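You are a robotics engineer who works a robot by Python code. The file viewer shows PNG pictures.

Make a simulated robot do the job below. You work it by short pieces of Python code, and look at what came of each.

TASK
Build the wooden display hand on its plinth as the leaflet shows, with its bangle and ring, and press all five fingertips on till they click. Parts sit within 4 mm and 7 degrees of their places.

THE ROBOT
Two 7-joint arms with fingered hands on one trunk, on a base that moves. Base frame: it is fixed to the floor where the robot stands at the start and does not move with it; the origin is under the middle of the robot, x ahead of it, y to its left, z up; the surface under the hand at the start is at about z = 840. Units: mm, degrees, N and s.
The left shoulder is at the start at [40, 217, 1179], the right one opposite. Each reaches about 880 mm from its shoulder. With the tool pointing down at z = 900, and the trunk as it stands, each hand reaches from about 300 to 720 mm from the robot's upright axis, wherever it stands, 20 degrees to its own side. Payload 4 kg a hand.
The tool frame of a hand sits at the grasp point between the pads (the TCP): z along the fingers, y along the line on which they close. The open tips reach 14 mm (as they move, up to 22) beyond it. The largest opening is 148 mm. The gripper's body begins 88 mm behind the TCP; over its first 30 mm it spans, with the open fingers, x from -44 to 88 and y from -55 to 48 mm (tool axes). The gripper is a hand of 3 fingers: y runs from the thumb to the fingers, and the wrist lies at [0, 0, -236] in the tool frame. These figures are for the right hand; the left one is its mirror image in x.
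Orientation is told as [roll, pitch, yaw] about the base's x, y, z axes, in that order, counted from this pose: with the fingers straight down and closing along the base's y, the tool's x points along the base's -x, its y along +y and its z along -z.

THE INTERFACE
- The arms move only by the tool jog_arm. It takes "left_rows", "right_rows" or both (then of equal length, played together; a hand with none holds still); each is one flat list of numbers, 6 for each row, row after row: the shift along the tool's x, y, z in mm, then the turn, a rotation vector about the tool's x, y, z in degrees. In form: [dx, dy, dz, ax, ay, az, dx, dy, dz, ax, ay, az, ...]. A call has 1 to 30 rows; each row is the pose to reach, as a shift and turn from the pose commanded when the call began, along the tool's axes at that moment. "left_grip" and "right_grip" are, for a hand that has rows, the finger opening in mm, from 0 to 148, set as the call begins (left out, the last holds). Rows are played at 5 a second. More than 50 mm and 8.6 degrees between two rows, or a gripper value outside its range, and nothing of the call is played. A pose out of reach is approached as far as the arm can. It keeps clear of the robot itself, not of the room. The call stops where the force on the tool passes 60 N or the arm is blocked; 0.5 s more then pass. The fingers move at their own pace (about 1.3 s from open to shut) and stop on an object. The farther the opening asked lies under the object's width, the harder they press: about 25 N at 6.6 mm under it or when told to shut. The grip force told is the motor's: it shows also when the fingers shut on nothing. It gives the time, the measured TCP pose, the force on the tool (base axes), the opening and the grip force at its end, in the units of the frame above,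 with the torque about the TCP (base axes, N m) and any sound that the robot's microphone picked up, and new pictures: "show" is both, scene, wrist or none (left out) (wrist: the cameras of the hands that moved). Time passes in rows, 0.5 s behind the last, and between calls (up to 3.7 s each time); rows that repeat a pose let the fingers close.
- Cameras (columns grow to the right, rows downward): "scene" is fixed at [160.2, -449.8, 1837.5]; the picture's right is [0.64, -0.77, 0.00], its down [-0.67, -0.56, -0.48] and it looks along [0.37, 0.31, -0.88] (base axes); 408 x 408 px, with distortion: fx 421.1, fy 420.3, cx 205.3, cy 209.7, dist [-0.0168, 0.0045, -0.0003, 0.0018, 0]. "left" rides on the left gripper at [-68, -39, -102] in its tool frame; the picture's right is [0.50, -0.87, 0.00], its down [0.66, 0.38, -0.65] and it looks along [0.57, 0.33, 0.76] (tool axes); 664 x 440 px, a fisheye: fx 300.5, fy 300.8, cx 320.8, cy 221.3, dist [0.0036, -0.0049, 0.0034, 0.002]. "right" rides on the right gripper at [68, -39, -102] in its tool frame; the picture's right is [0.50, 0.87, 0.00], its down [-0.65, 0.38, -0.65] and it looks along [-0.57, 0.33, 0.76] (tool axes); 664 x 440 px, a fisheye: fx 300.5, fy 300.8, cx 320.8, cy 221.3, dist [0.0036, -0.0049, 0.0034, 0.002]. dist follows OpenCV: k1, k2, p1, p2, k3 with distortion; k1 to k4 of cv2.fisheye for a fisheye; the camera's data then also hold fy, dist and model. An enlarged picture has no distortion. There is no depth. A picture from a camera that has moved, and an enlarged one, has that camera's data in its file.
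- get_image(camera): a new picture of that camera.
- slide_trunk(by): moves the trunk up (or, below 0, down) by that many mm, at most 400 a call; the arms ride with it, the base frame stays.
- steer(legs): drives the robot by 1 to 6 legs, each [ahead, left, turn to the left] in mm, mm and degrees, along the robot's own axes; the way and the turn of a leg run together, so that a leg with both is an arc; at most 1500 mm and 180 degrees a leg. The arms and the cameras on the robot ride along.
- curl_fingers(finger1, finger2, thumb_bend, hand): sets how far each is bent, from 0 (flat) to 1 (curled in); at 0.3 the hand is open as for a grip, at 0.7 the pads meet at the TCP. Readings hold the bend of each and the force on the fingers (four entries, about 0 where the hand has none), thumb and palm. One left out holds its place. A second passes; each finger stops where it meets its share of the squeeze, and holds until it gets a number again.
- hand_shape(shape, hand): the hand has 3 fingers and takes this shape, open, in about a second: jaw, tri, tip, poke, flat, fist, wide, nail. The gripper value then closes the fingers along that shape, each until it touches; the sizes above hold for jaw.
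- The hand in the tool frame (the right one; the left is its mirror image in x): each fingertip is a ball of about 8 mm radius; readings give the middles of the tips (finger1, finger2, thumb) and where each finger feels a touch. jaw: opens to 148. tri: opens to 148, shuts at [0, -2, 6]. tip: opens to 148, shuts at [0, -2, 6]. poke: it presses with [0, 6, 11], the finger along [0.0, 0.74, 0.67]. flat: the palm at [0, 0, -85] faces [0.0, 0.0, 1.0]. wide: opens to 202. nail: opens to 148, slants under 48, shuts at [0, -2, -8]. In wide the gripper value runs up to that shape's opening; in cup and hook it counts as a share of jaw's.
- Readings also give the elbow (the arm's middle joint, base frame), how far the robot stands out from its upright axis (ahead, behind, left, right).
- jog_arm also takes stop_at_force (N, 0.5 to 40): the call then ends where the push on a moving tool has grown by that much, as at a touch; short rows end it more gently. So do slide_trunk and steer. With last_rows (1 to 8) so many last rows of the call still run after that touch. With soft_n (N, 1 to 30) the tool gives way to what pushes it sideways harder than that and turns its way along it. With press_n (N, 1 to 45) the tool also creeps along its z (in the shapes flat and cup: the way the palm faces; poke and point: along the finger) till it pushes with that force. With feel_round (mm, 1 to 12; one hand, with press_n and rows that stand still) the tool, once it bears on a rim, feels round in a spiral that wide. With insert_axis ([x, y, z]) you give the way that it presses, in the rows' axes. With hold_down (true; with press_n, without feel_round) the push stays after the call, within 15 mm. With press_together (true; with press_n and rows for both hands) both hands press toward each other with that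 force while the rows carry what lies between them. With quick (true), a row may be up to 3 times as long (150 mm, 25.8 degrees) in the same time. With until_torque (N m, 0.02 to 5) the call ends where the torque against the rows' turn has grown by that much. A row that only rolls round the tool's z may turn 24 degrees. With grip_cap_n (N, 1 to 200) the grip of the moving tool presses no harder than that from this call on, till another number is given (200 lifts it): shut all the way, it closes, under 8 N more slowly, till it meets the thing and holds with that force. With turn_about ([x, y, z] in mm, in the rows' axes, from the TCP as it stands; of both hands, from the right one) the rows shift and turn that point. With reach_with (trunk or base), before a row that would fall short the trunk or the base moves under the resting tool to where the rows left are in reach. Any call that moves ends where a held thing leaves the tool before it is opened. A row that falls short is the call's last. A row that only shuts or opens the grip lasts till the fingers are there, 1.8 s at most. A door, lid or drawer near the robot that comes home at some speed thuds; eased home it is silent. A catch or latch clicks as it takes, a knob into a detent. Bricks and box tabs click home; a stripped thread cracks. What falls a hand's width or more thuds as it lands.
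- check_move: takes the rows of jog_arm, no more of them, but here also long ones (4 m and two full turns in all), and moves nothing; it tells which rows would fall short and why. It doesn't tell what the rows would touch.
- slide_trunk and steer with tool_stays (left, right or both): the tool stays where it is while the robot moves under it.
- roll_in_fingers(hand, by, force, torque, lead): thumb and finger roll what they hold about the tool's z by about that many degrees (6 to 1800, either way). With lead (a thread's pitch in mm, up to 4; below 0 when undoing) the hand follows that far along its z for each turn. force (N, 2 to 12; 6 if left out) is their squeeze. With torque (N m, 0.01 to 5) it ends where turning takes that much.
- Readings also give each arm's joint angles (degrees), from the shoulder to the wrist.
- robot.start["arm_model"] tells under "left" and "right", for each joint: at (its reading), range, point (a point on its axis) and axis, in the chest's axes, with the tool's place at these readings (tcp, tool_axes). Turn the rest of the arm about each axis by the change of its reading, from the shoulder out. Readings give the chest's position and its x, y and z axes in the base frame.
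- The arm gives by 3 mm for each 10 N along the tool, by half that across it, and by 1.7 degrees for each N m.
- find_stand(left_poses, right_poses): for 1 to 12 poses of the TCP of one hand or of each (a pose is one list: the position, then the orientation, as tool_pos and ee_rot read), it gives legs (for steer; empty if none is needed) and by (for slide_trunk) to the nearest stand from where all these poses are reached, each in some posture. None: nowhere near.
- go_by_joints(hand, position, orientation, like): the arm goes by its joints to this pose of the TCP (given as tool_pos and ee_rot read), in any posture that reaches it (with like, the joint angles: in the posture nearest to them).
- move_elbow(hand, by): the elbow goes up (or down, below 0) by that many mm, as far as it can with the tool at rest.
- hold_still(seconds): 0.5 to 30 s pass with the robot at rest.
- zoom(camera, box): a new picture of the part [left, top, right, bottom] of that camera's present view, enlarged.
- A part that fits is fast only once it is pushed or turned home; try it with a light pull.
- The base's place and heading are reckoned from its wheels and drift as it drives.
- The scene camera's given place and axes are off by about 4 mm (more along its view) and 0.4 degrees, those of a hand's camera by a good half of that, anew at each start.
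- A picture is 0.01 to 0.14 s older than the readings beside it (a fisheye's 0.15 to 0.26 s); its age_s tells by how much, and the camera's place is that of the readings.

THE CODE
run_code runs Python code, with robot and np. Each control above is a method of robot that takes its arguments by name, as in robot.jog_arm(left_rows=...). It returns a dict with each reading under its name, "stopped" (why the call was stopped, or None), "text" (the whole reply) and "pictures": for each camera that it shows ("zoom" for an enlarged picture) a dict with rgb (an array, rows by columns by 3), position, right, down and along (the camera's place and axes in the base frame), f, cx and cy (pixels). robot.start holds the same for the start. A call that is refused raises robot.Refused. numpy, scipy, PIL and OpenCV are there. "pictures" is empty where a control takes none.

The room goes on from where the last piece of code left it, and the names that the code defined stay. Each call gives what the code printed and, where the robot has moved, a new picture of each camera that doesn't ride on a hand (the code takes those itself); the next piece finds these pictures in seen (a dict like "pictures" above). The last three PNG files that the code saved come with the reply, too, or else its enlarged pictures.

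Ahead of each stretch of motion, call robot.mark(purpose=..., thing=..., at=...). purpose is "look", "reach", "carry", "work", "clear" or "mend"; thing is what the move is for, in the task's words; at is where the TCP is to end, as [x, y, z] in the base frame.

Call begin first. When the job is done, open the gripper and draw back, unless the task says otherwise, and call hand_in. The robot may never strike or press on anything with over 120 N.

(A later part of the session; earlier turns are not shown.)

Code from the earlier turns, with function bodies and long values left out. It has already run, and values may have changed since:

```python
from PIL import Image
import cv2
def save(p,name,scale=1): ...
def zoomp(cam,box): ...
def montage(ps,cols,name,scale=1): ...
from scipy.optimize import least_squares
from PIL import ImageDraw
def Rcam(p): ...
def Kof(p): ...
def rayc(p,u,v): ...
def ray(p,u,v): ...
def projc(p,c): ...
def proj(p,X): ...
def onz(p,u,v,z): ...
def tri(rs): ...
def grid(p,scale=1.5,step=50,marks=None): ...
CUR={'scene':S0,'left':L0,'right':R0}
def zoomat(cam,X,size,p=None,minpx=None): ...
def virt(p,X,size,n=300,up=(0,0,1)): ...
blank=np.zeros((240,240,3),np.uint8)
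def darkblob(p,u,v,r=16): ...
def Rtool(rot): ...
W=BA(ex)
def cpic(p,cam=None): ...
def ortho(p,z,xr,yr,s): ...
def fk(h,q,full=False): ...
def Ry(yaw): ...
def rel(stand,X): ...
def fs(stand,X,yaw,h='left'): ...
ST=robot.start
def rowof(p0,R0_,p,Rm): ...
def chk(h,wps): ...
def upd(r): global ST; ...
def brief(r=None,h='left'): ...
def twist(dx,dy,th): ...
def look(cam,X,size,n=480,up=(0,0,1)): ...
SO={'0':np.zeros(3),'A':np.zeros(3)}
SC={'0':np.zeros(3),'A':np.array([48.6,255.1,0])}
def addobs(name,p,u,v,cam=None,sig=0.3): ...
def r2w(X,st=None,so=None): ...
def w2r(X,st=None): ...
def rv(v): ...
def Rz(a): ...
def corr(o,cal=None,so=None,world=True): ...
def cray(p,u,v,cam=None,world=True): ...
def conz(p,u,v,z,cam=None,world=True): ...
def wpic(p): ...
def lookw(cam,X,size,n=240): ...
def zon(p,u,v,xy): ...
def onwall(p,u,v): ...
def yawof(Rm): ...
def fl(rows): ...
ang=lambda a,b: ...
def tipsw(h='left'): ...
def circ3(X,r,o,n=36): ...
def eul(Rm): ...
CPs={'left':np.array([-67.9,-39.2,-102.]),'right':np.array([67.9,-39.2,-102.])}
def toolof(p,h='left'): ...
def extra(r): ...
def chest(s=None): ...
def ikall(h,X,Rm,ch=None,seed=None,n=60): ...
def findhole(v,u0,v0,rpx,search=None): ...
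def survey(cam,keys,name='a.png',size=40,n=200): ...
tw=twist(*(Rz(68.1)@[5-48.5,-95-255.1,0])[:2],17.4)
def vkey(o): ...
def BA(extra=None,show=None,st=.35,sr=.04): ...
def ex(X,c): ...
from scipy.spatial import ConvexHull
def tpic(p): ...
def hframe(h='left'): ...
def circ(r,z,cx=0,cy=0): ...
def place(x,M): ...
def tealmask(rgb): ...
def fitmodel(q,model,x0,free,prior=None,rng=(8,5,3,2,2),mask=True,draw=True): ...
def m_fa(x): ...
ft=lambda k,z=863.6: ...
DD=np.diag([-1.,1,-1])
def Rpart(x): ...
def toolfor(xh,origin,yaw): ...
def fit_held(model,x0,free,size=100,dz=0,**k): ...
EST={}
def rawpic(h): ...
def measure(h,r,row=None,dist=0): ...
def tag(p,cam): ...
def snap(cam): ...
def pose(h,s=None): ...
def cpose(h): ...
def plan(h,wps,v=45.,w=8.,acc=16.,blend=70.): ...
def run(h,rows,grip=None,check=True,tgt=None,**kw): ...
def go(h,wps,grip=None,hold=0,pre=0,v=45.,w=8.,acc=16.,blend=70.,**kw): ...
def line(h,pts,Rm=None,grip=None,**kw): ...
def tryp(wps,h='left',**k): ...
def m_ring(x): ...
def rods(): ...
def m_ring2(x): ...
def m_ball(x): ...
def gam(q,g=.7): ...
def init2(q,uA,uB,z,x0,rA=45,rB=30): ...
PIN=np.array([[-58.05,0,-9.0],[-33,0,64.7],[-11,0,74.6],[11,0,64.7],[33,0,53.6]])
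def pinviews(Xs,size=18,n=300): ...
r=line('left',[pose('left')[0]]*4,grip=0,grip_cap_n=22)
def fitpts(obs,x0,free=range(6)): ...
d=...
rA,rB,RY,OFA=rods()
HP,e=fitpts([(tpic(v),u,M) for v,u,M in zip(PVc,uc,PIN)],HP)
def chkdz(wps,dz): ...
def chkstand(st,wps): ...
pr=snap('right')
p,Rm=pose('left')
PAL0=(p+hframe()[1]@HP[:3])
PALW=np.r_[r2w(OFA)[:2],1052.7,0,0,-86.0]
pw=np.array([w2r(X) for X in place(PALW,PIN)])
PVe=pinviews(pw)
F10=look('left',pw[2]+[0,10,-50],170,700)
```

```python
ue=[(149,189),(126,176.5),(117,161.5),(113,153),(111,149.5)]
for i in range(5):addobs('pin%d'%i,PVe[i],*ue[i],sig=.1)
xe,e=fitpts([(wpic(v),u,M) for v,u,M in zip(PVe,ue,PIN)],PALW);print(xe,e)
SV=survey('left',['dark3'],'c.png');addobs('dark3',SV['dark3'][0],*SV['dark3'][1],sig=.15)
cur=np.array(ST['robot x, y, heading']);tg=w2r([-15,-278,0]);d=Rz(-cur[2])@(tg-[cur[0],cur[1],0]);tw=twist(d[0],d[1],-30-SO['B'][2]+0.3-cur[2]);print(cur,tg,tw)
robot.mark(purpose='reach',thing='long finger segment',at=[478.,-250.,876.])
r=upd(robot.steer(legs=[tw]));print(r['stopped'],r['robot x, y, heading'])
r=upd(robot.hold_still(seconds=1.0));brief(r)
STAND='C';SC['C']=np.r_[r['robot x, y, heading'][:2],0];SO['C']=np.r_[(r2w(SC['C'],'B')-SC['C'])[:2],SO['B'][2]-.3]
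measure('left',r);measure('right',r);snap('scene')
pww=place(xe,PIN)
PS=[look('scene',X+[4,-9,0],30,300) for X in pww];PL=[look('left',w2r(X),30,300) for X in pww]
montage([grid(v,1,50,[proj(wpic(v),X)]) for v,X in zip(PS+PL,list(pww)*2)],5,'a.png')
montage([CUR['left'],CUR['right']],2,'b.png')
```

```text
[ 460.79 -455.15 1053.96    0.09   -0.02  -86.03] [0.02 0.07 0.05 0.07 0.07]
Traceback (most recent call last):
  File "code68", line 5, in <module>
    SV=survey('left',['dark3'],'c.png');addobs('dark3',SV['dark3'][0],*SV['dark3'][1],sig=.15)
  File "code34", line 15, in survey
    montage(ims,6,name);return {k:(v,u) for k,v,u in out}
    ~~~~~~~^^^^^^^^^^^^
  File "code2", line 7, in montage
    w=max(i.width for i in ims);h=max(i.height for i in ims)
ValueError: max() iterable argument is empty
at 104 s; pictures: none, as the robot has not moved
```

```python
cur=np.array(ST['robot x, y, heading']);tg=w2r([-15,-278,0]);d=Rz(-cur[2])@(tg-[cur[0],cur[1],0]);tw=twist(d[0],d[1],-30-SO['B'][2]+0.3-cur[2]);print(cur,tg,tw)
robot.mark(purpose='reach',thing='long finger segment',at=[478.,-250.,876.])
r=upd(robot.steer(legs=[tw]));print(r['stopped'],r['robot x, y, heading'])
r=upd(robot.hold_still(seconds=1.0));brief(r)
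STAND='C';SC['C']=np.r_[r['robot x, y, heading'][:2],0];SO['C']=np.r_[(r2w(SC['C'],'B')-SC['C'])[:2],SO['B'][2]-.3]
measure('left',r);measure('right',r);snap('scene')
pww=place(xe,PIN)
PS=[look('scene',X+[4,-9,0],30,300) for X in pww];PL=[look('left',w2r(X),30,300) for X in pww]
montage([grid(v,1,50,[proj(wpic(v),X)]) if v else blank for v,X in zip(PS+PL,list(pww)*2)],5,'a.png')
montage([CUR['left'],CUR['right']],2,'b.png')
```

```text
[  6.5 -96.2 -50.7] [ -21.02 -273.82    0.  ] [94.89448955104282, -153.769808469133, 20.427150913252976]
None [-21.8, -272.0, -29.5]
t 107.1 stop None pos [521.6, -448.9, 1169.8] rot [0.2, 0.4, 114.4] F [0.1, -0.5, 0.5] T [-0.02, -0.02, -0.02] w 60.5 gf 0.1 q [110.8, 18.9, -83.7, 67.5, -129.8, 139.6, 52.7] elb [450.0, -191.0, 1313.1] {}
at 107 s; pictures: scene, a.png, b.png
```

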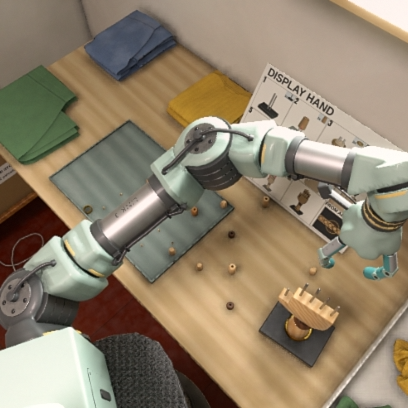

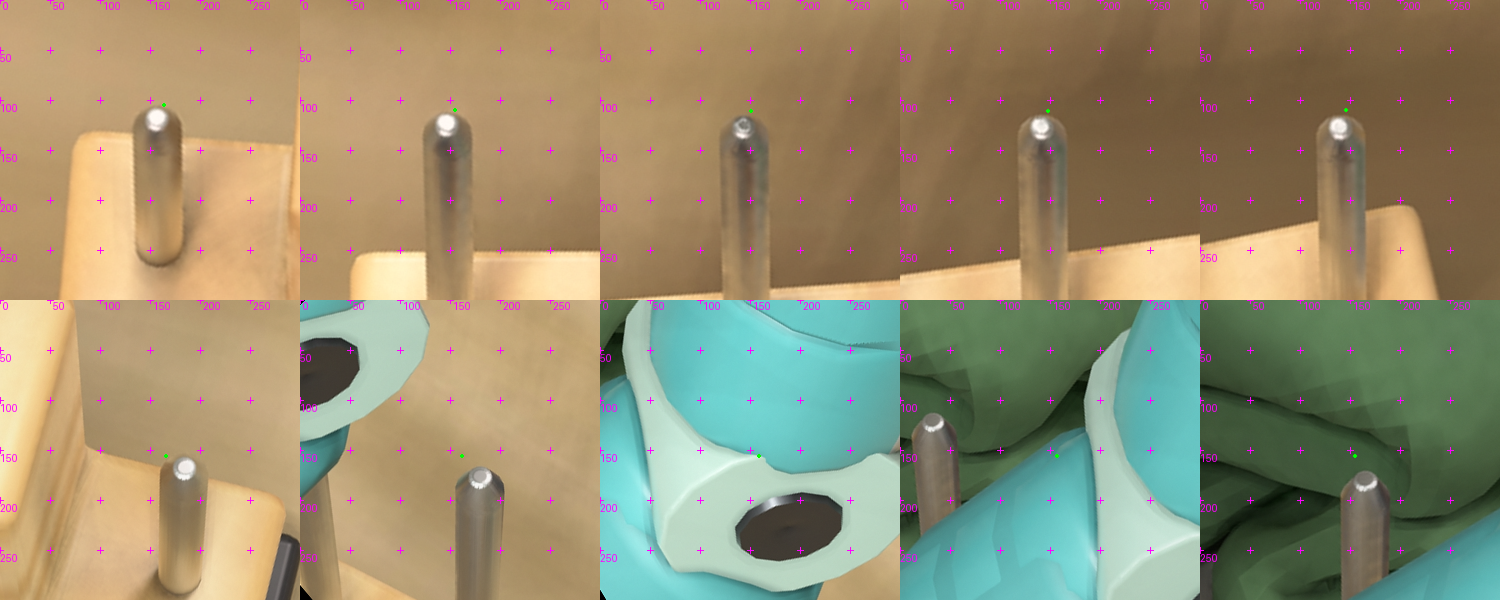

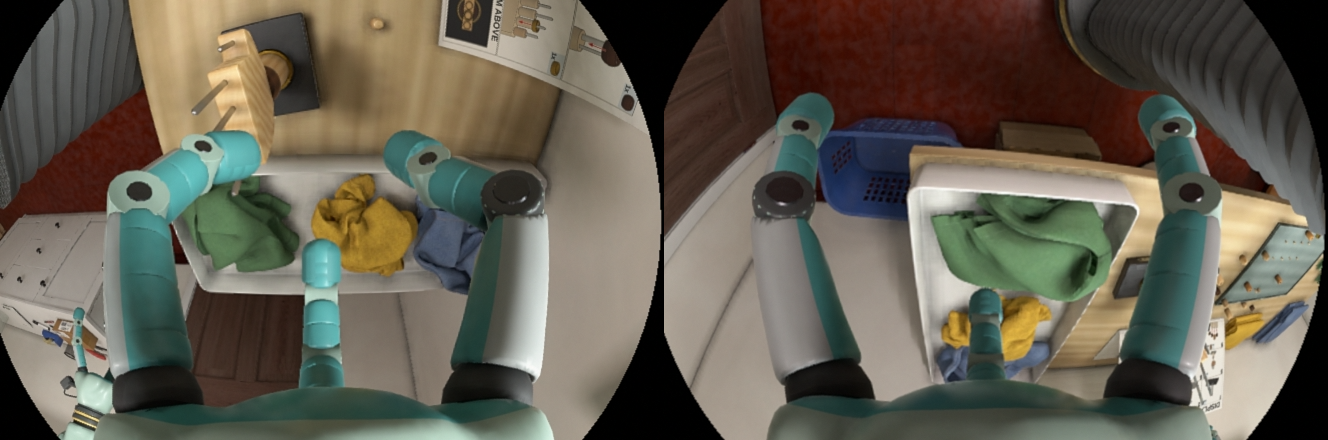

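```python
for i,u in enumerate([(156,118),(146,123),(142.5,124.5),(140,125),(138.5,125.5)]):addobs('pin%d'%i,PS[i],*u,sig=.25)
for i,u in [(0,(186,166.5)),(1,(181.5,175)),(4,(166,179.5))]:addobs('pin%d'%i,PL[i],*u,sig=.1)
SVr=survey('right',['med1','med2','med3'],'c.png',60,240)
vk,ve=BA(ex,['pin','long3'],st=.7,sr=.06);print(ve[-2:])
def palmfit():
    X=np.array([W['pin%d'%i] for i in range(5)]);s=least_squares(lambda y:(place(np.r_[y[:3],0,0,y[3]],PIN)-X).ravel(),[459,-455,1053,-86]);return np.r_[s.x[:3],0,0,s.x[3]],abs(s.fun).max()
PALW,e=palmfit();print(PALW,e)
X=w2r(W['long3']);p,Rm=pose('left')
wp=[([500,-330,1165],95),(X+[0,-5,150],68),(X+[0,0,32],64)];print(tryp(wp,blend=[80,70]))
go('left',wp,blend=[80,70],hold=1,grip=36)
G1=look('left',X-[0,0,15],70);save({'rgb':grid(G1,1.4,40,[proj(cpic(G1),X)])},'a.png')
```

```text
cost 34.8 n 138 {'scene': array([-2.78,  2.92,  2.79,  0.36,  0.44,  0.3 ]), 'left': array([ 1.22,  1.42,  1.39,  0.06, -0.03, -0.03]), 'right': array([-1.69,  0.04, -0.92, -0.16,  0.01, -0.2 ])} {'0': array([0., 0., 0.]), 'A': array([-1.89, -0.24,  0.87]), 'B': array([ 4.13, -3.84,  0.54]), 'C': array([ 5.29, -5.07,  0.14])} sd left [0.51 0.52 1.62 0.06 0.05 0.06]
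long3 [ 477.35 -249.83  878.62] [0.14 0.08 0.02 0.03 0.03 0.06]
pin0 [ 455.82 -396.68 1044.05] [0.04 0.05 0.03]
pin1 [ 457.59 -421.65 1117.76] [0.02 0.04 0.02]
pin2 [ 459.06 -443.62 1127.9 ] [0.01 0.04]
pin3 [ 460.58 -465.5  1118.06] [0.02 0.11]
pin4 [ 462.11 -487.36 1106.77] [0.02 0.04 0.01]
[[-0.71  0.51 -0.79  0.    0.01 -0.01]
 [ 0.04 -0.04  0.45  0.01  0.    0.  ]]
[ 459.83 -454.55 1053.19    0.      0.    -86.04] 0.17451275211919892
(11, 'every row is in reach')
t 110.7 stop None n 12 tcp [ 471.23 -246.22  910.65] [-0.09 -0.1  64.15] inn [-1.05 -0.26  0.04] F [-0.5, 0.0, 0.2] w 35.9 gf 0.0 q [82, 57, -86, 121, -131, 109, 33]
at 111 s; pictures: scene, c.png, a.png
```

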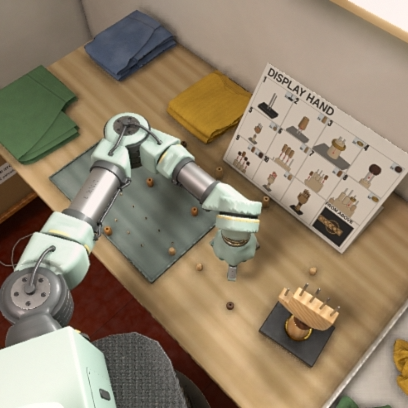

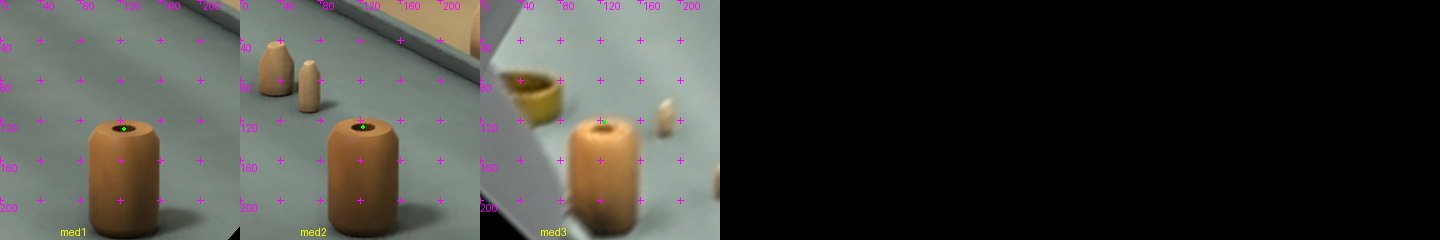

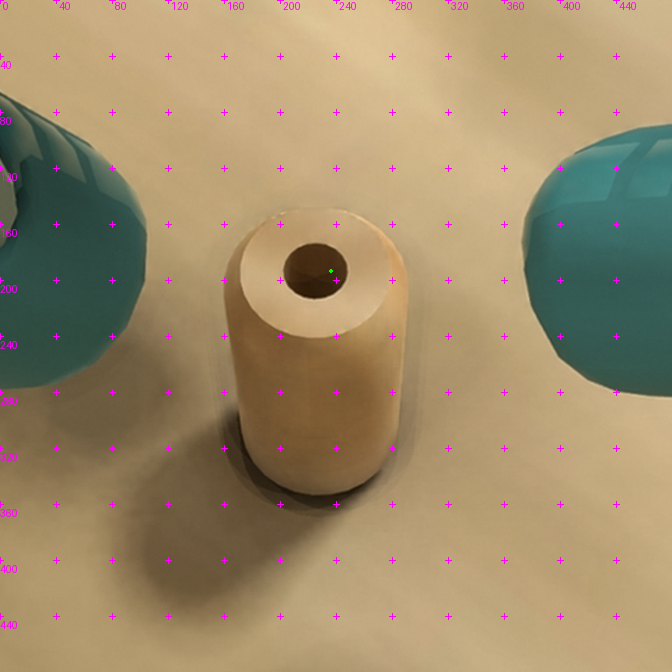

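```python
def m_bead(x):
    r_,rt,ch,h,rh=x[6:11]
    return [circ(rt,0),circ(r_,-ch),circ(r_,-h+ch),circ(rt,-h)],[circ(rt,0),circ(rh,0)]
def tealmask(rgb):
    a=np.asarray(rgb).astype(float);m=((a[...,1]-a[...,0])>16)&((a[...,2]-a[...,0])>10)&(a[...,1]>1.27*a[...,0])
    return cv2.dilate(m.astype(np.uint8),np.ones((7,7)))>0
q=cpic(G1);u=findhole(G1,*proj(q,X),22);X0=onz(q,*u,X[2])
XL,e,m=fitmodel(q,m_bead,np.r_[X0,0,0,0,9,7.2,2.5,38,3.1],[0,1,6,7,8,9,10],rng=(5,3,2));print(XL,e);addobs('long3',G1,*u,sig=.1)
im0=grid(q,1,480,m)
c=XL[:2];zt=X[2]-2.5
go('left',[([c[0],c[1],zt+15],64),([c[0],c[1],zt],64)],v=16,acc=10,blend=8,hold=1,grip=30)
p,H=hframe();q=tpic(look('left',p-[0,0,12],70));x=XL.copy();x[:3]=onz(q,*findhole(q,*proj(q,np.array([0,0,2.5])),22,40),2.5)
x,e,m=fitmodel(q,m_bead,x,[0,1,2],rng=(5,3,2));print(x[:6],e,ST['left_fingertips'])
montage([im0,grid(q,1,480,m)],2,'a.png',1.3)
```

```text
[ 472.88 -247.19  878.62    0.      0.      0.      8.9     7.14    2.97   37.63    3.02] 0.22198426256156423
t 112.0 stop None n 5 tcp [ 473.54 -246.35  877.13] [-0.05 -0.13 64.39] inn [1.16 1.48 1.79] F [1.0, 0.1, -0.4] w 30.6 gf 0.2 q [78, 56, -87, 119, -133, 105, 34] 
[0.43 1.78 0.42 0.   0.   0.  ] 0.23560514665076077 [[-21.6, 12.1, 5.7], [21.5, 12.5, 5.8], [0.2, -22.7, 6.0]]
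at 112 s; pictures: scene, a.png
```

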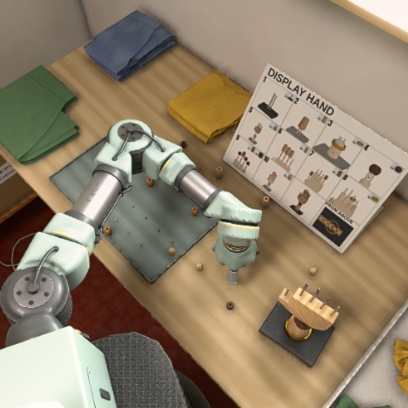

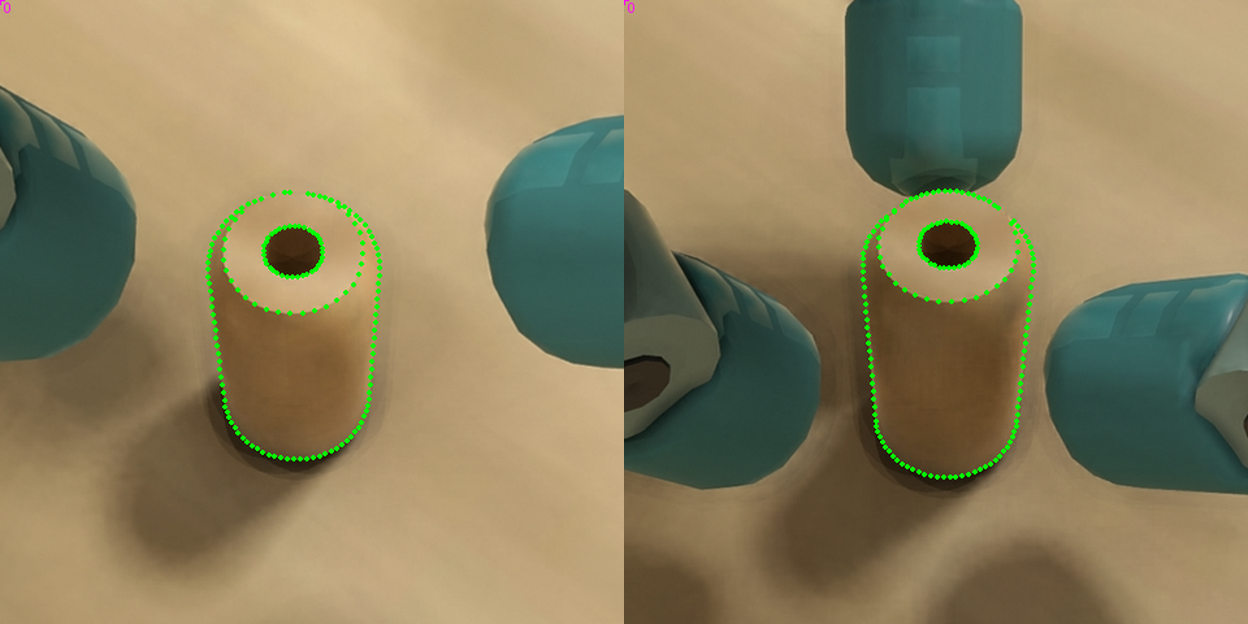

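```python
SH={'long':[9,7.2,3,38,3.06],'med':[9,7.2,3,27,3.06],'dark':[9,7.2,3,17,3.06]}
x[6:]=SH['long'];x[:3]=[-.3,2.2,-.7];x,e,m=fitmodel(q,m_bead,x,[0,1,2],rng=(4,3,2));print(x[:3],e)
t=p+H@np.array([x[0],x[1]-.9,x[2]-2.2])
r=line('left',[t]*4,grip=0,grip_cap_n=8);print(r['left_fingertips'],r.get('left_touch'),r['left_finger forces'])
def held_bead(kind,x0=None,size=70):
    p,H=hframe();q=tpic(look('left',p-[0,0,SH[kind][3]/3],size))
    if kind=='dark':q=gam(q)
    x=np.r_[0,1,2,0,0,0,SH[kind]] if x0 is None else np.array(x0)
    x[:3]=onz(q,*findhole(q,*proj(q,x[:3]),22*70/size,35),x[2])
    x,e,m=fitmodel(q,m_bead,x,[0,1,2,3,4],rng=(6,4,3,2));print('held',x[:5],'e %.2f'%e);return x,grid(q,1,480,m)
HB,im=held_bead('long');save({'rgb':im},'a.png',1.3)
```

```text
[-0.25  2.19 -0.61] 0.23807240476406946
t 113.4 stop None n 4 tcp [ 472.55 -246.25  874.84] [-0.08 -0.11 64.22] inn [ 0.62 -0.52  1.14] F [-0.8, -0.1, 1.1] w 13.9 gf 8.5 q [77, 56, -87, 119, -133, 105, 34] 
[[-13.0, 7.1, 5.3], [11.9, 5.8, 6.1], [0.6, -14.4, 5.3]] [[-7.7, 4.9, 5.6], [7.1, 4.0, 5.4], [-1.8, -9.1, 5.5]] [7.5, 7.2, 0.0, 0.0, 6.3, 0.1]
held [ 0.48  0.47  3.87 -0.71 -0.35] e 0.23
at 113 s; pictures: scene, a.png
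```

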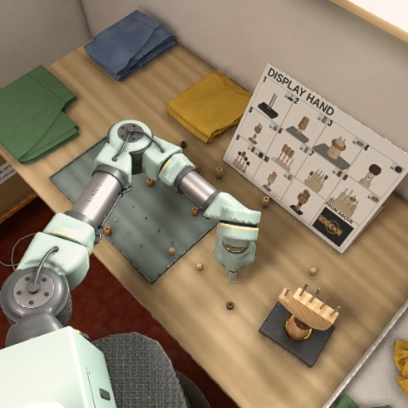

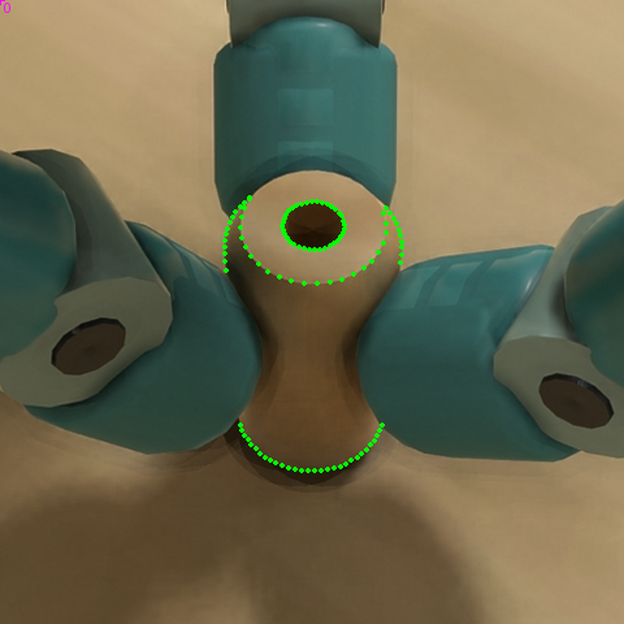

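```python
STACK=[0.,0.,0.,0.,0.]      # height of what sits on each pin
BASEZ=[-46.,0,0,0,0]
def palmr():
    x=PALW.copy();x[:3]=w2r(PALW[:3]);x[5]-=SO[STAND][2];return x
def pinsr(): return place(palmr(),PIN)
def clear_of(X,r):
    """clearance of a sphere (reported frame) to the built hand and the leaflet"""
    x=palmr();L=(np.array(X)-x[:3])@Rz(x[5]);d=[]
    def box(lo,hi): return np.linalg.norm(np.maximum(np.maximum(np.array(lo)-L,L-np.array(hi)),0))
    def cyl(cx,R_,z0,z1): return np.hypot(max(np.hypot(L[0]-cx,L[1])-R_,0),max(z0-L[2],L[2]-z1,0))
    d+=[box([-44,-12,-92],[44,12,0]),box([-69,-12,-92],[0,12,-46]),cyl(0,29,-200,-92),box([-69,-54,-215],[69,54,-190])]
    for i in range(5):
        d.append(cyl(PIN[i,0],2.4,BASEZ[i],PIN[i,2]))
        if STACK[i]>0:d.append(cyl(PIN[i,0],9,BASEZ[i],BASEZ[i]+STACK[i]))
    Xw=r2w(X)
    if -460<Xw[1]<10 and Xw[2]<1130: d.append((731+(Xw[1]+19)*.0714+(Xw[2]-841)*.53-Xw[0])*.88)
    return min(d)-r
def sweep(rows,opening=18,part=None,h='left'):
    p0,R0_=cpose(h);rows=np.r_[np.zeros((1,6)),rows];best=(1e9,None)
    rr=opening/2+6;pts=[]
    for a in (30,150,270):
        e=np.array([np.cos(np.radians(a)),np.sin(np.radians(a)),0])
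        pts+=[(e*rr+[0,0,6],8),(e*(rr+11)+[0,0,-8],9),(e*(max(rr+22,40))+[0,0,-28],11),(e*42+[0,0,-60],12)]
    pts+=[(CPs[h]+[0,0,0],28),(np.array([0,0,-125.]),48)]
    if part: pts+=[(np.array([0,0,part-9.]),9)]
    for k in range(len(rows)-1):
        for s in (.25,.5,.75,1):
            w=rows[k]*(1-s)+rows[k+1]*s;p=p0+R0_@w[:3];Rm=R0_@rv(np.radians(w[3:]))
            for j,(c,r_) in enumerate(pts):
                d=clear_of(p+Rm@c,r_)
                if d<best[0]:best=(round(d,1),(k,j))
    return best
def findpin(v,X):
    q=cpic(v);img=cv2.GaussianBlur(np.asarray(v['rgb']).astype(np.float32),(0,0),1.2)
    gx=cv2.Sobel(img,cv2.CV_32F,1,0)/8;gy=cv2.Sobel(img,cv2.CV_32F,0,1)/8;bad=tealmask(v['rgb'])
    uv=proj(q,np.r_[circ(1.15,0),circ(2.4,-3.2),circ(2.4,-9)]+X);hv=ConvexHull(uv).vertices;S=[]
    for i,j in zip(hv,np.roll(hv,-1)):
        if i>=144 and j>=144: continue
        l=np.linalg.norm(uv[j]-uv[i]);n=(uv[j]-uv[i])[::-1]*[1,-1]/l;k=max(1,int(l/2))
        S+=[(*(uv[i]+(uv[j]-uv[i])*(t+.5)/k),*n,l/k*(1.6 if max(i,j)<144 else .8)) for t in range(k)]
    for i in range(0,72,2):
        d=uv[(i+2)%72]-uv[i];l=np.linalg.norm(d);S.append((*uv[i],*(d[::-1]*[1,-1]/l),l*.7))
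    S=np.array(S);u0=proj(q,X);R_=int(v['rgb'].shape[0]*.24);H_=v['rgb'].shape[0];sc=np.zeros((2*R_+1,2*R_+1))
    for x,y,nx,ny,w in S:
        g=np.minimum(np.linalg.norm(gx*nx+gy*ny,axis=2),5)-.7*np.minimum(np.linalg.norm(gy*nx-gx*ny,axis=2),5)
        sc+=w*cv2.getRectSubPix(g.astype(np.float32),(2*R_+1,2*R_+1),(float(x),float(y)))
    sc/=S[:,4].sum();iy,ix=np.unravel_index(np.argmax(sc),sc.shape);u=u0+[ix-R_,iy-R_]
    return u,sc.max(),S[::3,:2]+u-u0
def resect(ids=range(5),size=22,n=220,apply=True,extra_pts=()):
    P_=pinsr();ob=[];ims=[]
    for i in ids:
        v=look('left',P_[i],size,n)
        if v is None: continue
        u,s,m=findpin(v,P_[i]);ob.append((i,v,u,s,m))
    good=[o for o in ob if o[3]>1.3]
    def solve(g):
        A=np.diag([1/1.5**2]*3);b=np.zeros(3);rs=[ray(cpic(v),*u) for i,v,u,s,m in g]
        for (o,d),(i,*_) in zip(rs,g):
            M=(np.eye(3)-np.outer(d,d))/.12**2;A=A+M;b=b+M@(P_[i]-o)
        t=np.linalg.solve(A,b);return t,[float(np.linalg.norm(np.cross(P_[i]-o-t,d))) for (o,d),(i,*_) in zip(rs,g)]
    import itertools
    best=None
    for k in range(len(good),0,-1):
        c=[(max(solve(g)[1]),-sum(o[3] for o in g),g) for g in itertools.combinations(good,k)];c=[x for x in c if x[0]<.3]
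        if c: best=min(c,key=lambda x:x[1])[2];break
    t,res=solve(best) if best else (np.zeros(3),[]);used=[o[0] for o in best or []]
    for i,v,u,s,m in ob:
        g=Image.fromarray(grid(v,1,999,list(m[::2])));ImageDraw.Draw(g).text((20,n-14),'pin%d %.1f %s'%(i,s,'USED' if i in used else ''),fill=(255,255,0));ims.append(np.array(g))
    print('resect',t,'pins',used,np.round(res,2))
    if apply and len(used)>=2: EST['left']['p']+=t;EST['left']['var']=.3**2;snap('left')
    return t,used,ims,best
def axis_tool(xh,bottom,yaw,h):
    """tool pose that puts the held part upright with its foot at 'bottom'"""
    H=Rz(yaw)@rv(np.radians([xh[3],xh[4],0])).T;return np.array(bottom,float)+[0,0,h]-H@xh[:3],H@DD
def foot_err(xh,i,h):
    p,H=hframe();return p+H@place(xh,np.array([[0,0,-h]]))[0]-pinsr()[i],np.degrees(H@Rpart(xh)[:,2])[:2]
def carry_to(xh,i,yaw,h,thing,gap=10,lift=None,via=None):
    t,Rm=axis_tool(xh,pinsr()[i]+[0,0,gap],yaw,h);p,R_=pose('left');y0=yawof(R_)
    top=max(t[2]+30,1128+h-xh[2]+18)
    wp=[(p+[0,0,lift or 150],y0+(yaw-y0)*.1)]+(via or [])+[(np.r_[t[:2]+(p[:2]-t[:2])/np.linalg.norm(p[:2]-t[:2])*70,top],y0+(yaw-y0)*.92),(np.r_[t[:2],top],Rm),(t,Rm)]
    bl=[100]+[120]*len(via or [])+[50,24];rows=plan('left',wp,blend=bl);print('sweep',sweep(rows,18,h-xh[2]),len(rows))
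    assert sweep(rows,18,h-xh[2])[0]>4
    robot.mark(purpose='carry',thing=thing,at=[float(t[0]),float(t[1]),float(t[2]-gap-20)])
    go('left',wp,blend=bl,hold=2)
def sheet(im,ims,name='a.png'):
    M=Image.new('RGB',(480+660,480));M.paste(Image.fromarray(im),(0,0))
    for k,a in enumerate(ims):M.paste(Image.fromarray(a),(480+220*(k%3),220*(k//3)))
    M.save(name)
carry_to(HB,1,64,38,'long segment onto the index pin')
HB,im=held_bead('long',HB);t,used,ims,best=resect();print(foot_err(HB,1,38));sheet(im,ims)
```

```text
sweep (np.float64(10.0), (11, 14)) 12
t 117.4 stop None n 14 tcp [ 450.92 -418.41 1160.86] [ 0.56  0.57 63.92] inn [-1.36 -0.03 -1.38] F [0.5, -0.3, 0.2] w 14.5 gf 7.7 q [112, 26, -83, 90, -119, 134, 22] 
held [ 1.    0.32  4.76 -0.01  0.04] e 0.22
resect [ 2.49 -1.18  6.95] pins [0, 3] [0.2  0.21]
(array([ 1.22, -0.98, 16.68]), array([0.76, 0.3 ]))
at 117 s; pictures: scene, a.png
```

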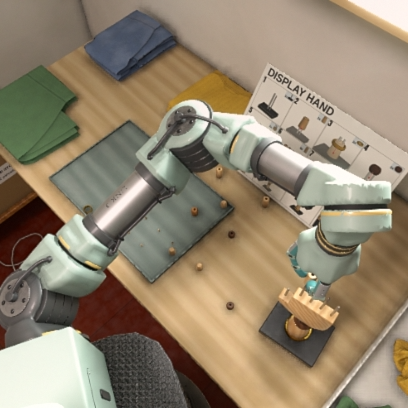

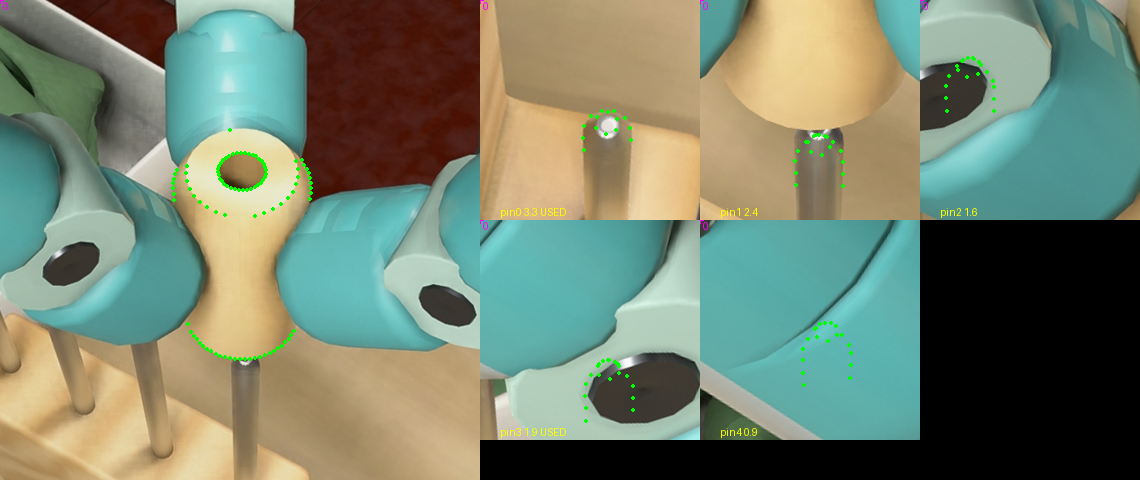

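```python
EST['left']['p']-=t;snap('left')
def hidden(X,xh=None,h=0):
    p,H=hframe();o=H.T@(cpic(CUR['left'])['position']-p);d=H.T@(np.array(X)-p)-o;Lx=np.linalg.norm(d);d/=Lx
    sp=[]
    for tpos in ST['left_fingertips']:
        c=np.array(tpos)*[-1,1,-1];e=np.r_[c[:2],0]/np.linalg.norm(c[:2])
        sp+=[(c+e*3,12),(c+e*10+[0,0,7],13),(c+e*20+[0,0,17],13),(c+e*28+[0,0,30],14),(c+e*30+[0,0,45],14)]
    if xh is not None: sp+=[(place(xh,np.array([[0,0,-z]]))[0],7.2) for z in np.arange(5,h-4.9,2)]
    return any((c-o)@d<Lx and np.linalg.norm(np.cross(c-o,d))<r_+1.0 for c,r_ in sp)
def solve_t(obs,prior=1.3):
    A=np.diag([1/prior**2]*3);b=np.zeros(3);rs=[ray(cpic(v),*u) for v,u,X in obs]
    for (o,d),(v,u,X) in zip(rs,obs):
        M=(np.eye(3)-np.outer(d,d))/.15**2;A=A+M;b=b+M@(X-o)
    t=np.linalg.solve(A,b);return t,[round(float(np.linalg.norm(np.cross(X-o-t,d))),2) for (o,d),(v,u,X) in zip(rs,obs)]
P_=pinsr();print([hidden(X) for X in P_])
v0=look('left',P_[0],22,440);v1=look('left',P_[1],22,440)
feet=place(palmr(),np.array([[PIN[i,0],0,0] for i in (2,3,4)]));vf=[look('left',X,22,440) for X in feet]
montage([grid(v,1,40,list(proj(cpic(v),circ(r_,0)[::6]+X))) for v,X,r_ in zip([v0,v1]+vf,[P_[0],P_[1]]+list(feet),[1.15,1.15,2.4,2.4,2.4])],3,'a.png')
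```

```text
[False, False, True, True, True]
at 117 s; pictures: a.png
```

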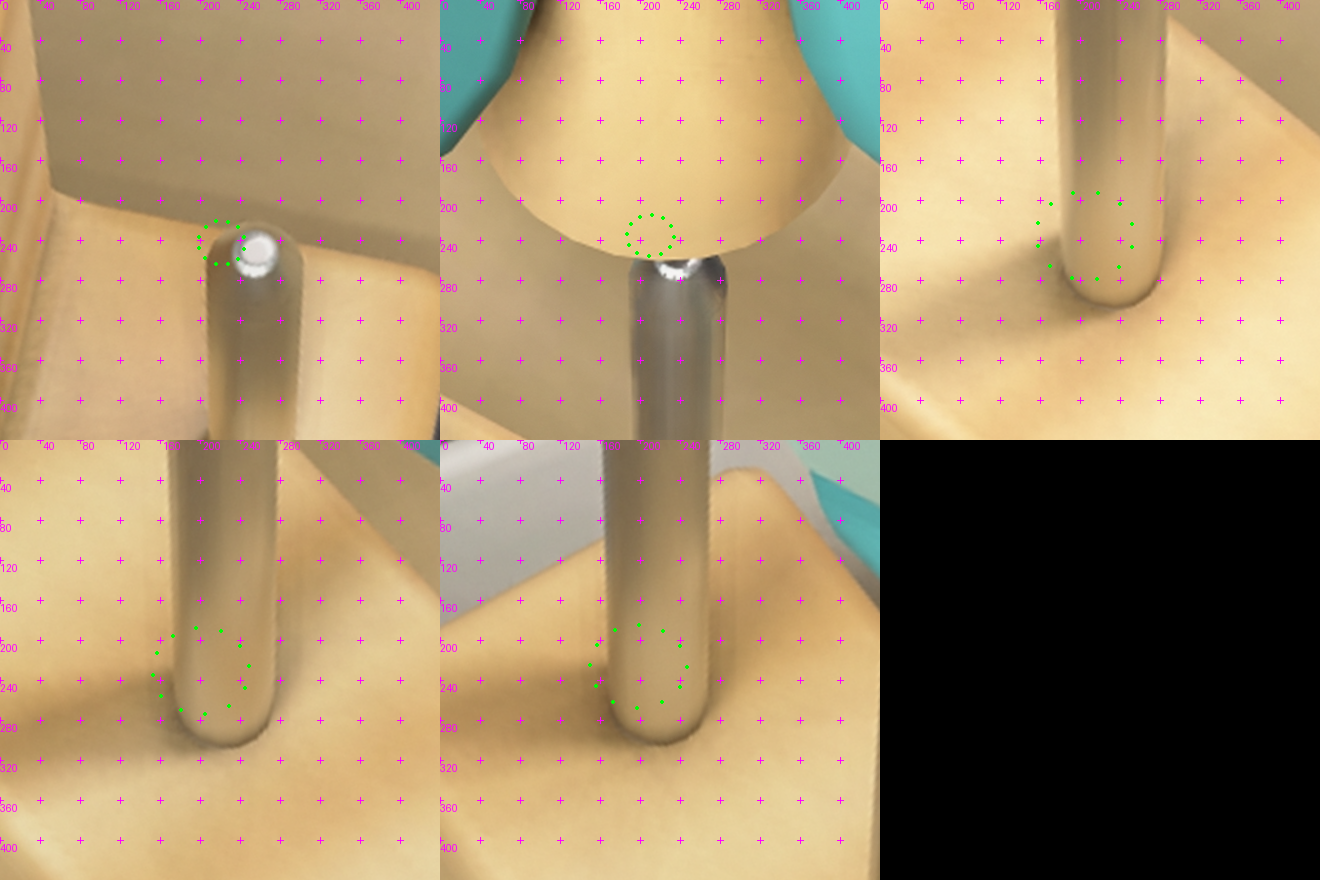

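```python
t,res=solve_t([(v0,(256.5,250),P_[0]),(v1,(238,253),P_[1])]+[(v,u,X) for v,u,X in zip(vf,[(232,263),(223,264),(218,262)],feet)]);print(t,res)
t2,res=solve_t([(v0,(256.5,250),P_[0]),(v1,(238,253),P_[1])]);print(t2,res)
EST['left']['p']+=t;EST['left']['var']=.09;snap('left');print(foot_err(HB,1,38))
def thread(xh,i,yaw,h,depth,force=3.):
    t,Rm=axis_tool(xh,pinsr()[i],yaw,h);g=foot_err(xh,i,h)[0][2]
    ds=[d for d in (11,7,3.5,1,-1.5,-4,-7) if -depth+1<d<g-1.5]+list(np.arange(-11,-depth+1.5,-5))+[-depth]
    pts=[t+[0,0,d] for d in ds];p0,R0_=cpose('left');print('sweep',sweep(np.array([rowof(p0,R0_,x,Rm) for x in pts]),26))
    return line('left',pts,Rm,stop_at_force=force)
r=thread(HB,1,64,38,60)
x,im=held_bead('long',HB);print(foot_err(x,1,38));v=look('left',pinsr()[1]-[0,0,35],120);montage([im,grid(v,1,999)],2,'a.png',1.2)
```

```text
[ 0.24 -1.68  1.  ] [0.14, 0.26, 0.06, 0.15, 0.14]
[ 0.05 -1.71  0.12] [0.09, 0.08]
(array([-1.02, -1.48, 10.73]), array([0.76, 0.3 ]))
sweep (np.float64(7.6), (16, 4))
t 121.4 stop None n 17 tcp [ 451.46 -417.72 1091.01] [ 0.36  0.11 63.86] inn [-0.59  2.14 -0.23] F [-0.1, -0.9, 0.2] w 14.3 gf 8.1 q [103, 27, -82, 97, -122, 128, 30] 
held [-3.58  6.8   4.2   0.48  4.39] e 0.54
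(array([ -9.91,  -2.63, -60.5 ]), array([2.74, 3.67]))
at 121 s; pictures: scene, a.png
```

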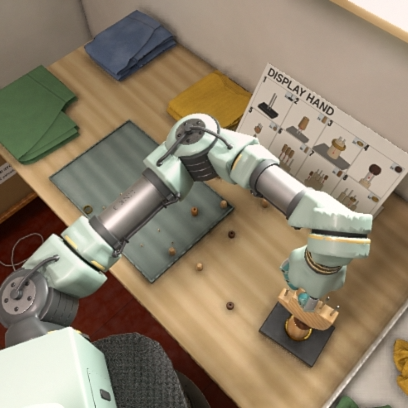

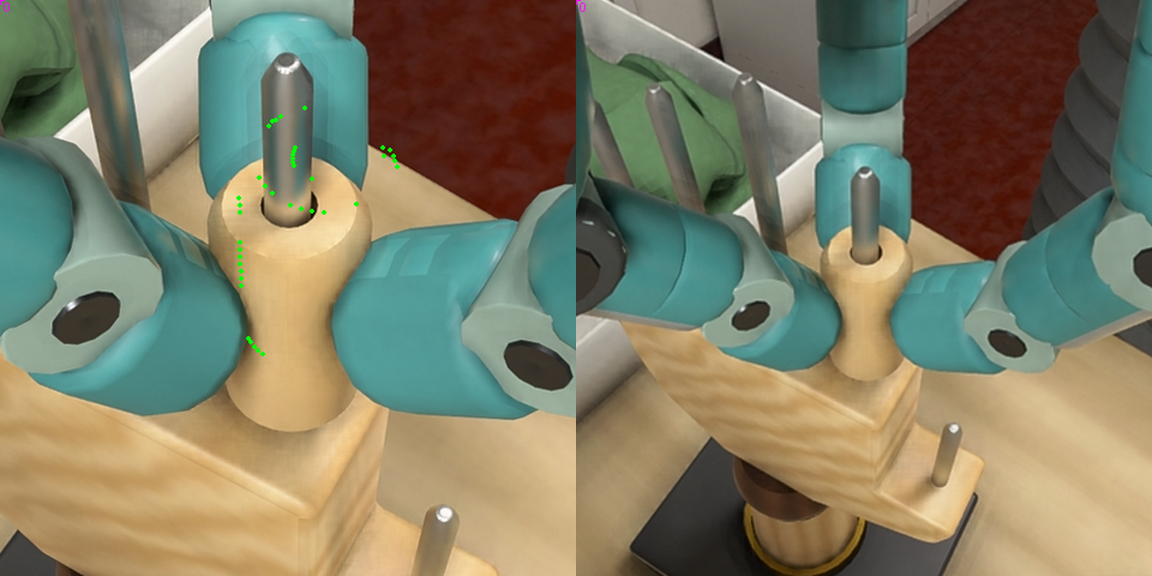

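```python
def release(thing,i,addh,opening=32,ztop=1153,pre=2):
    p,Rm=pose('left');robot.mark(purpose='clear',thing='let go of '+thing,at=[float(p[0]),float(p[1]),float(max(ztop,p[2]+15))])
    go('left',[(np.r_[p[:2],max(ztop,p[2]+15)],yawof(Rm))],grip=opening,pre=pre,v=30,acc=12,hold=1);STACK[i]+=addh
    return look('left',place(palmr(),np.array([[PIN[i,0]*.7,0,BASEZ[i]*.6+30]]))[0],120)
def reach(k,yaw,thing,via=None,opening=34,up=32):
    X=w2r(W[k]);p,Rm=pose('left');y0=yawof(Rm);d=(X-p)[:2];Ld=np.linalg.norm(d);d/=Ld
    wp=[(np.r_[p[:2]+d*min(100,Ld*.6),p[2]+6],y0+(yaw-y0)*.25)]+(via or [])+[(X+np.r_[-d*8,130],y0+(yaw-y0)*.93),(X+[0,0,up],yaw)]
    bl=[60]+[120]*len(via or [])+[70];rows=plan('left',wp,blend=bl);s=sweep(rows,opening);print('sweep',s,len(rows));assert s[0]>5
    robot.mark(purpose='reach',thing=thing,at=[float(X[0]),float(X[1]),float(X[2]-3)])
    go('left',wp,blend=bl,hold=1,grip=opening)
def locate(k,kind,free=(0,1,2)):
    X=w2r(W[k]);v=look('left',X-[0,0,SH[kind][3]/3],70);q=cpic(v)
    if kind=='dark':q=gam(q)
    u=findhole(v,*proj(q,X),22,45);x,e,m=fitmodel(q,m_bead,np.r_[onz(q,*u,X[2]),0,0,0,SH[kind]],free,rng=(5,3,2));print('located',x[:3],x[:3]-X,'e %.2f'%e)
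    return x,e,grid(q,1,480,m)
def grasp(k,kind,x,yaw,top=2.5,cap=8):
    c=x[:2]-Rz(yaw)[:2,:2]@[.4,.6];zt=(x[2]+w2r(W[k])[2])/2-top
    go('left',[([c[0],c[1],zt+15],yaw),([c[0],c[1],zt],yaw)],v=16,acc=10,blend=8,hold=1,grip=30)
    p,H=hframe();q=tpic(look('left',p-[0,0,SH[kind][3]/3],70))
    if kind=='dark':q=gam(q)
    y=np.r_[0,0,0,0,0,0,SH[kind]];y[:3]=onz(q,*findhole(q,*proj(q,np.array([0,0,top])),22,45),top)
    y,e,m=fitmodel(q,m_bead,y,[0,1,2],rng=(5,3,2));d=np.array([y[0]-.4,y[1]-.6,(y[2]-top)*.6]);print('offset',d,'e %.2f'%e)
    assert np.linalg.norm(d)<4.5 and e<.6
    if np.linalg.norm(d[:2])<.7 and abs(d[2])<1.2:d*=0
    r=line('left',[p+H@d]*4,grip=0,grip_cap_n=cap);print(r['left_fingertips'],r['left_finger forces'])
    return held_bead(kind,np.r_[0,.6,top+.5,0,0,0,SH[kind]])
v=release('the long segment',1,38)
reach('long2',140,'second long segment')
x,e,im=locate('long2','long');montage([grid(v,1,999),im],2,'a.png',1.2)
```

```text
t 123.9 stop None n 7 tcp [ 451.37 -417.12 1152.3 ] [-0.12 -0.19 63.94] inn [-0.16  1.13 -1.3 ] F [0.0, -0.1, 0.3] w 32.0 gf 0.1 q [111, 26, -82, 91, -120, 134, 23] 
sweep (np.float64(18.6), (0, 0)) 13
t 127.5 stop None n 14 tcp [ 681.4  -196.06  910.83] [  0.2   -0.1  139.78] inn [3.01 0.34 0.25] F [0.8, 0.5, 0.3] w 34.0 gf 0.0 q [81, 49, -79, 68, -134, 112, 61] 
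located [ 677.97 -197.39  878.09] [-0.81 -1.03 -0.52] e 0.22
at 128 s; pictures: scene, a.png
```

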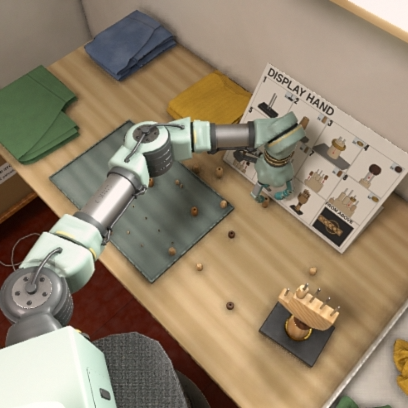

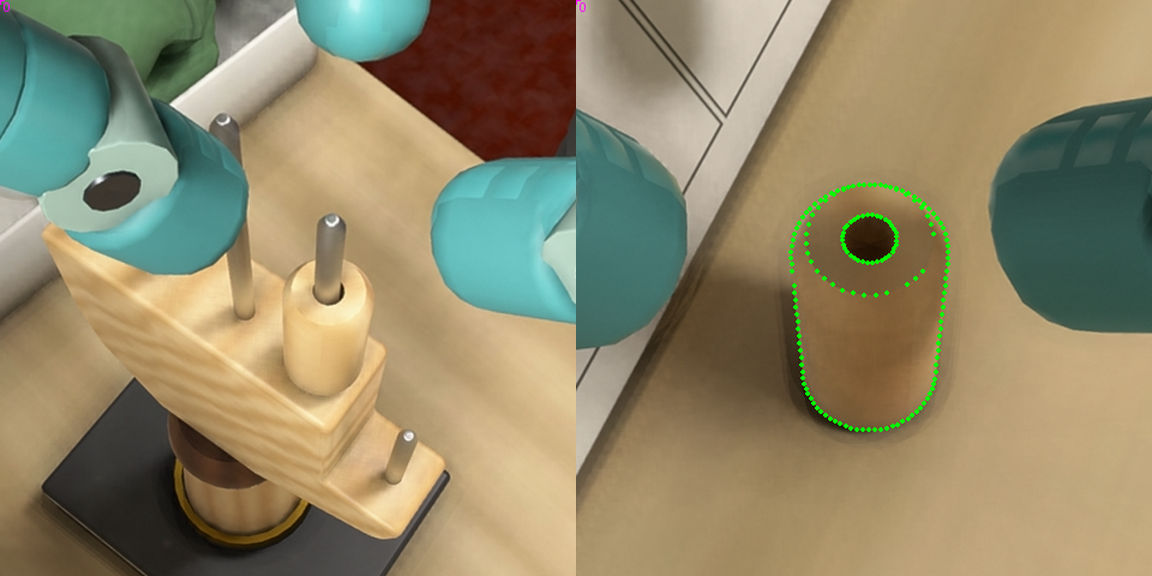

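```python
def align(xh,i,h,apply=True):
    P_=pinsr();ob=[];ims=[]
    for j in range(5):
        if PIN[j,2]-BASEZ[j]-STACK[j]<5 or (j!=i and hidden(P_[j],xh,h)): continue
        v=look('left',P_[j],22,220)
        if v is None: continue
        u,s,m=findpin(v,P_[j]);ob.append((j,v,u,s))
        g=Image.fromarray(grid(v,1,999,list(m[::2])+[u]));ImageDraw.Draw(g).text((20,206),'pin%d %.1f'%(j,s),fill=(255,255,0));ims.append(np.array(g))
    use=[o for o in ob if o[3]>1.5]
    while use:
        t,res=solve_t([(v,u,P_[j]) for j,v,u,s in use])
        if max(res)<.35: break
        use.remove(min([o for o in use if o[0]!=i] or use,key=lambda o:o[3]-3*res[use.index(o)]))
    if not use: t,res=np.zeros(3),[]
    print('align',t,'pins',[o[0] for o in use],res)
    global LASTT;LASTT=t if apply else np.zeros(3)
    if apply and use: EST['left']['p']+=t;EST['left']['var']=.09;snap('left')
    print('foot',*foot_err(xh,i,h));return ims
HB,im0=grasp('long2','long',x,140)
carry_to(HB,2,34,38,'long segment onto the middle pin',gap=15,lift=120,via=[([610,-260,1100],105)])
HB,im=held_bead('long',HB);ims=align(HB,2,38);sheet(im,ims)
```

```text
t 128.8 stop None n 5 tcp [ 677.92 -197.41  876.18] [  0.21  -0.17 139.75] inn [-1.31 -0.41  0.57] F [0.6, -0.6, 0.5] w 30.9 gf 0.0 q [76, 49, -77, 69, -133, 108, 64] 
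offset [-0.05 -2.7  -1.47] e 0.23
t 130.2 stop None n 4 tcp [ 679.41 -195.79  874.77] [  0.17  -0.1  139.66] inn [-0.61 -0.89  0.15] F [-0.2, 0.2, -0.4] w 13.7 gf 8.1 q [76, 49, -77, 68, -133, 107, 63] 
[[-12.9, 7.1, 4.9], [11.9, 7.0, 4.9], [-0.1, -13.9, 5.8]] [7.0, 7.5, 0.0, 0.1, 7.0, 0.0]
held [ 1.03  1.16  3.69 -0.63  0.11] e 0.22
sweep (np.float64(15.0), (17, 14)) 18
t 135.3 stop None n 20 tcp [ 453.1  -442.49 1175.24] [ 0.43 -0.41 34.35] inn [-0.05 -1.46 -2.07] F [0.0, -0.2, -0.1] w 13.8 gf 7.9 q [116, 21, -88, 83, -115, 132, -9] 
held [ 0.56  1.72  4.06 -0.95 -1.13] e 0.15
align [-1.09 -1.25  0.99] pins [0, 1, 2] [0.15, 0.21, 0.18]
foot [-0.84 -2.06 14.54] [-1.56 -0.44]
at 135 s; pictures: scene, a.png
```

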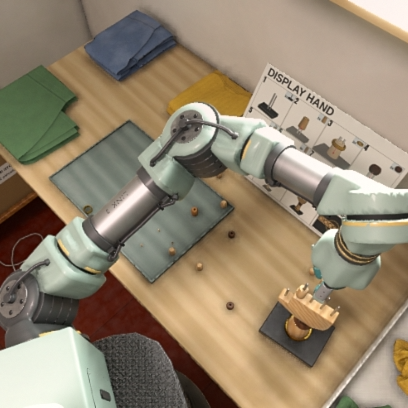

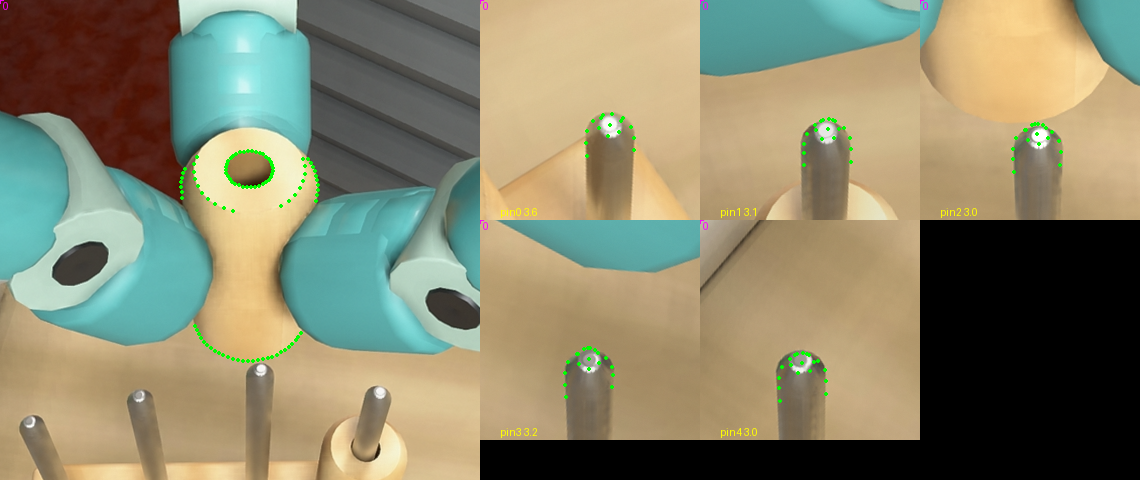

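```python
def align(xh,i,h,apply=True):
    P_=pinsr();ob=[];ims=[]
    for j in range(5):
        if PIN[j,2]-BASEZ[j]-STACK[j]<5 or (j!=i and hidden(P_[j],xh,h)): continue
        v=look('left',P_[j],22,220)
        if v is None: continue
        u,s,m=findpin(v,P_[j]);ob.append((j,v,u,s))
        g=Image.fromarray(grid(v,1,999,list(m[::2])+[u]));ImageDraw.Draw(g).text((20,206),'pin%d %.1f'%(j,s),fill=(255,255,0));ims.append(np.array(g))
    use=[o for o in ob if o[3]>1.5];x0=palmr();y=np.zeros(4);res=[]
    while use:
        rs=[ray(cpic(v),*u) for j,v,u,s in use]
        def rr(y):
            x=x0.copy();x[5]+=y[3];Q=place(x,PIN);return np.array([np.cross(Q[o[0]]-oo-y[:3],d) for o,(oo,d) in zip(use,rs)])
        wt=np.array([[.07 if o[0]==i else .15] for o in use])
        y=least_squares(lambda y:np.r_[(rr(y)/wt).ravel(),y[:3]/[1.5,1.5,1.2],y[3]/.8],np.zeros(4)).x;res=np.linalg.norm(rr(y),axis=1)
        if res.max()<.4: break
        use.remove(min([o for o in use if o[0]!=i] or use,key=lambda o:o[3]-3*res[use.index(o)]))
    print('align',y,'pins',[o[0] for o in use],np.round(res,2))
    global LASTT;LASTT=y if apply and use else np.zeros(4)
    if apply and use: EST['left']['p']+=y[:3];EST['left']['var']=.09;PALW[5]+=y[3];snap('left')
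    print('foot',*foot_err(xh,i,h),'palm yaw %.2f'%PALW[5]);return ims
ims=align(HB,2,38)
r=thread(HB,2,34,38,26)
v=look('left',pinsr()[2]-[0,0,10],100);save({'rgb':grid(v,1.2,999)},'a.png')
```

```text
align [-0.55  0.05 -0.4   0.57] pins [0, 1, 2, 3] [0.02 0.12 0.04 0.11]
foot [-1.28 -2.   14.14] [-1.56 -0.44] palm yaw -85.47
sweep (np.float64(5.9), (10, 8))
t 138.1 stop None n 11 tcp [ 454.11 -440.78 1135.23] [ 0.96  1.1  34.33] inn [ 1.09  1.53 -1.12] F [-0.5, -0.4, 0.0] w 13.8 gf 8.2 q [111, 23, -87, 87, -116, 128, -5]
at 138 s; pictures: scene, a.png
```

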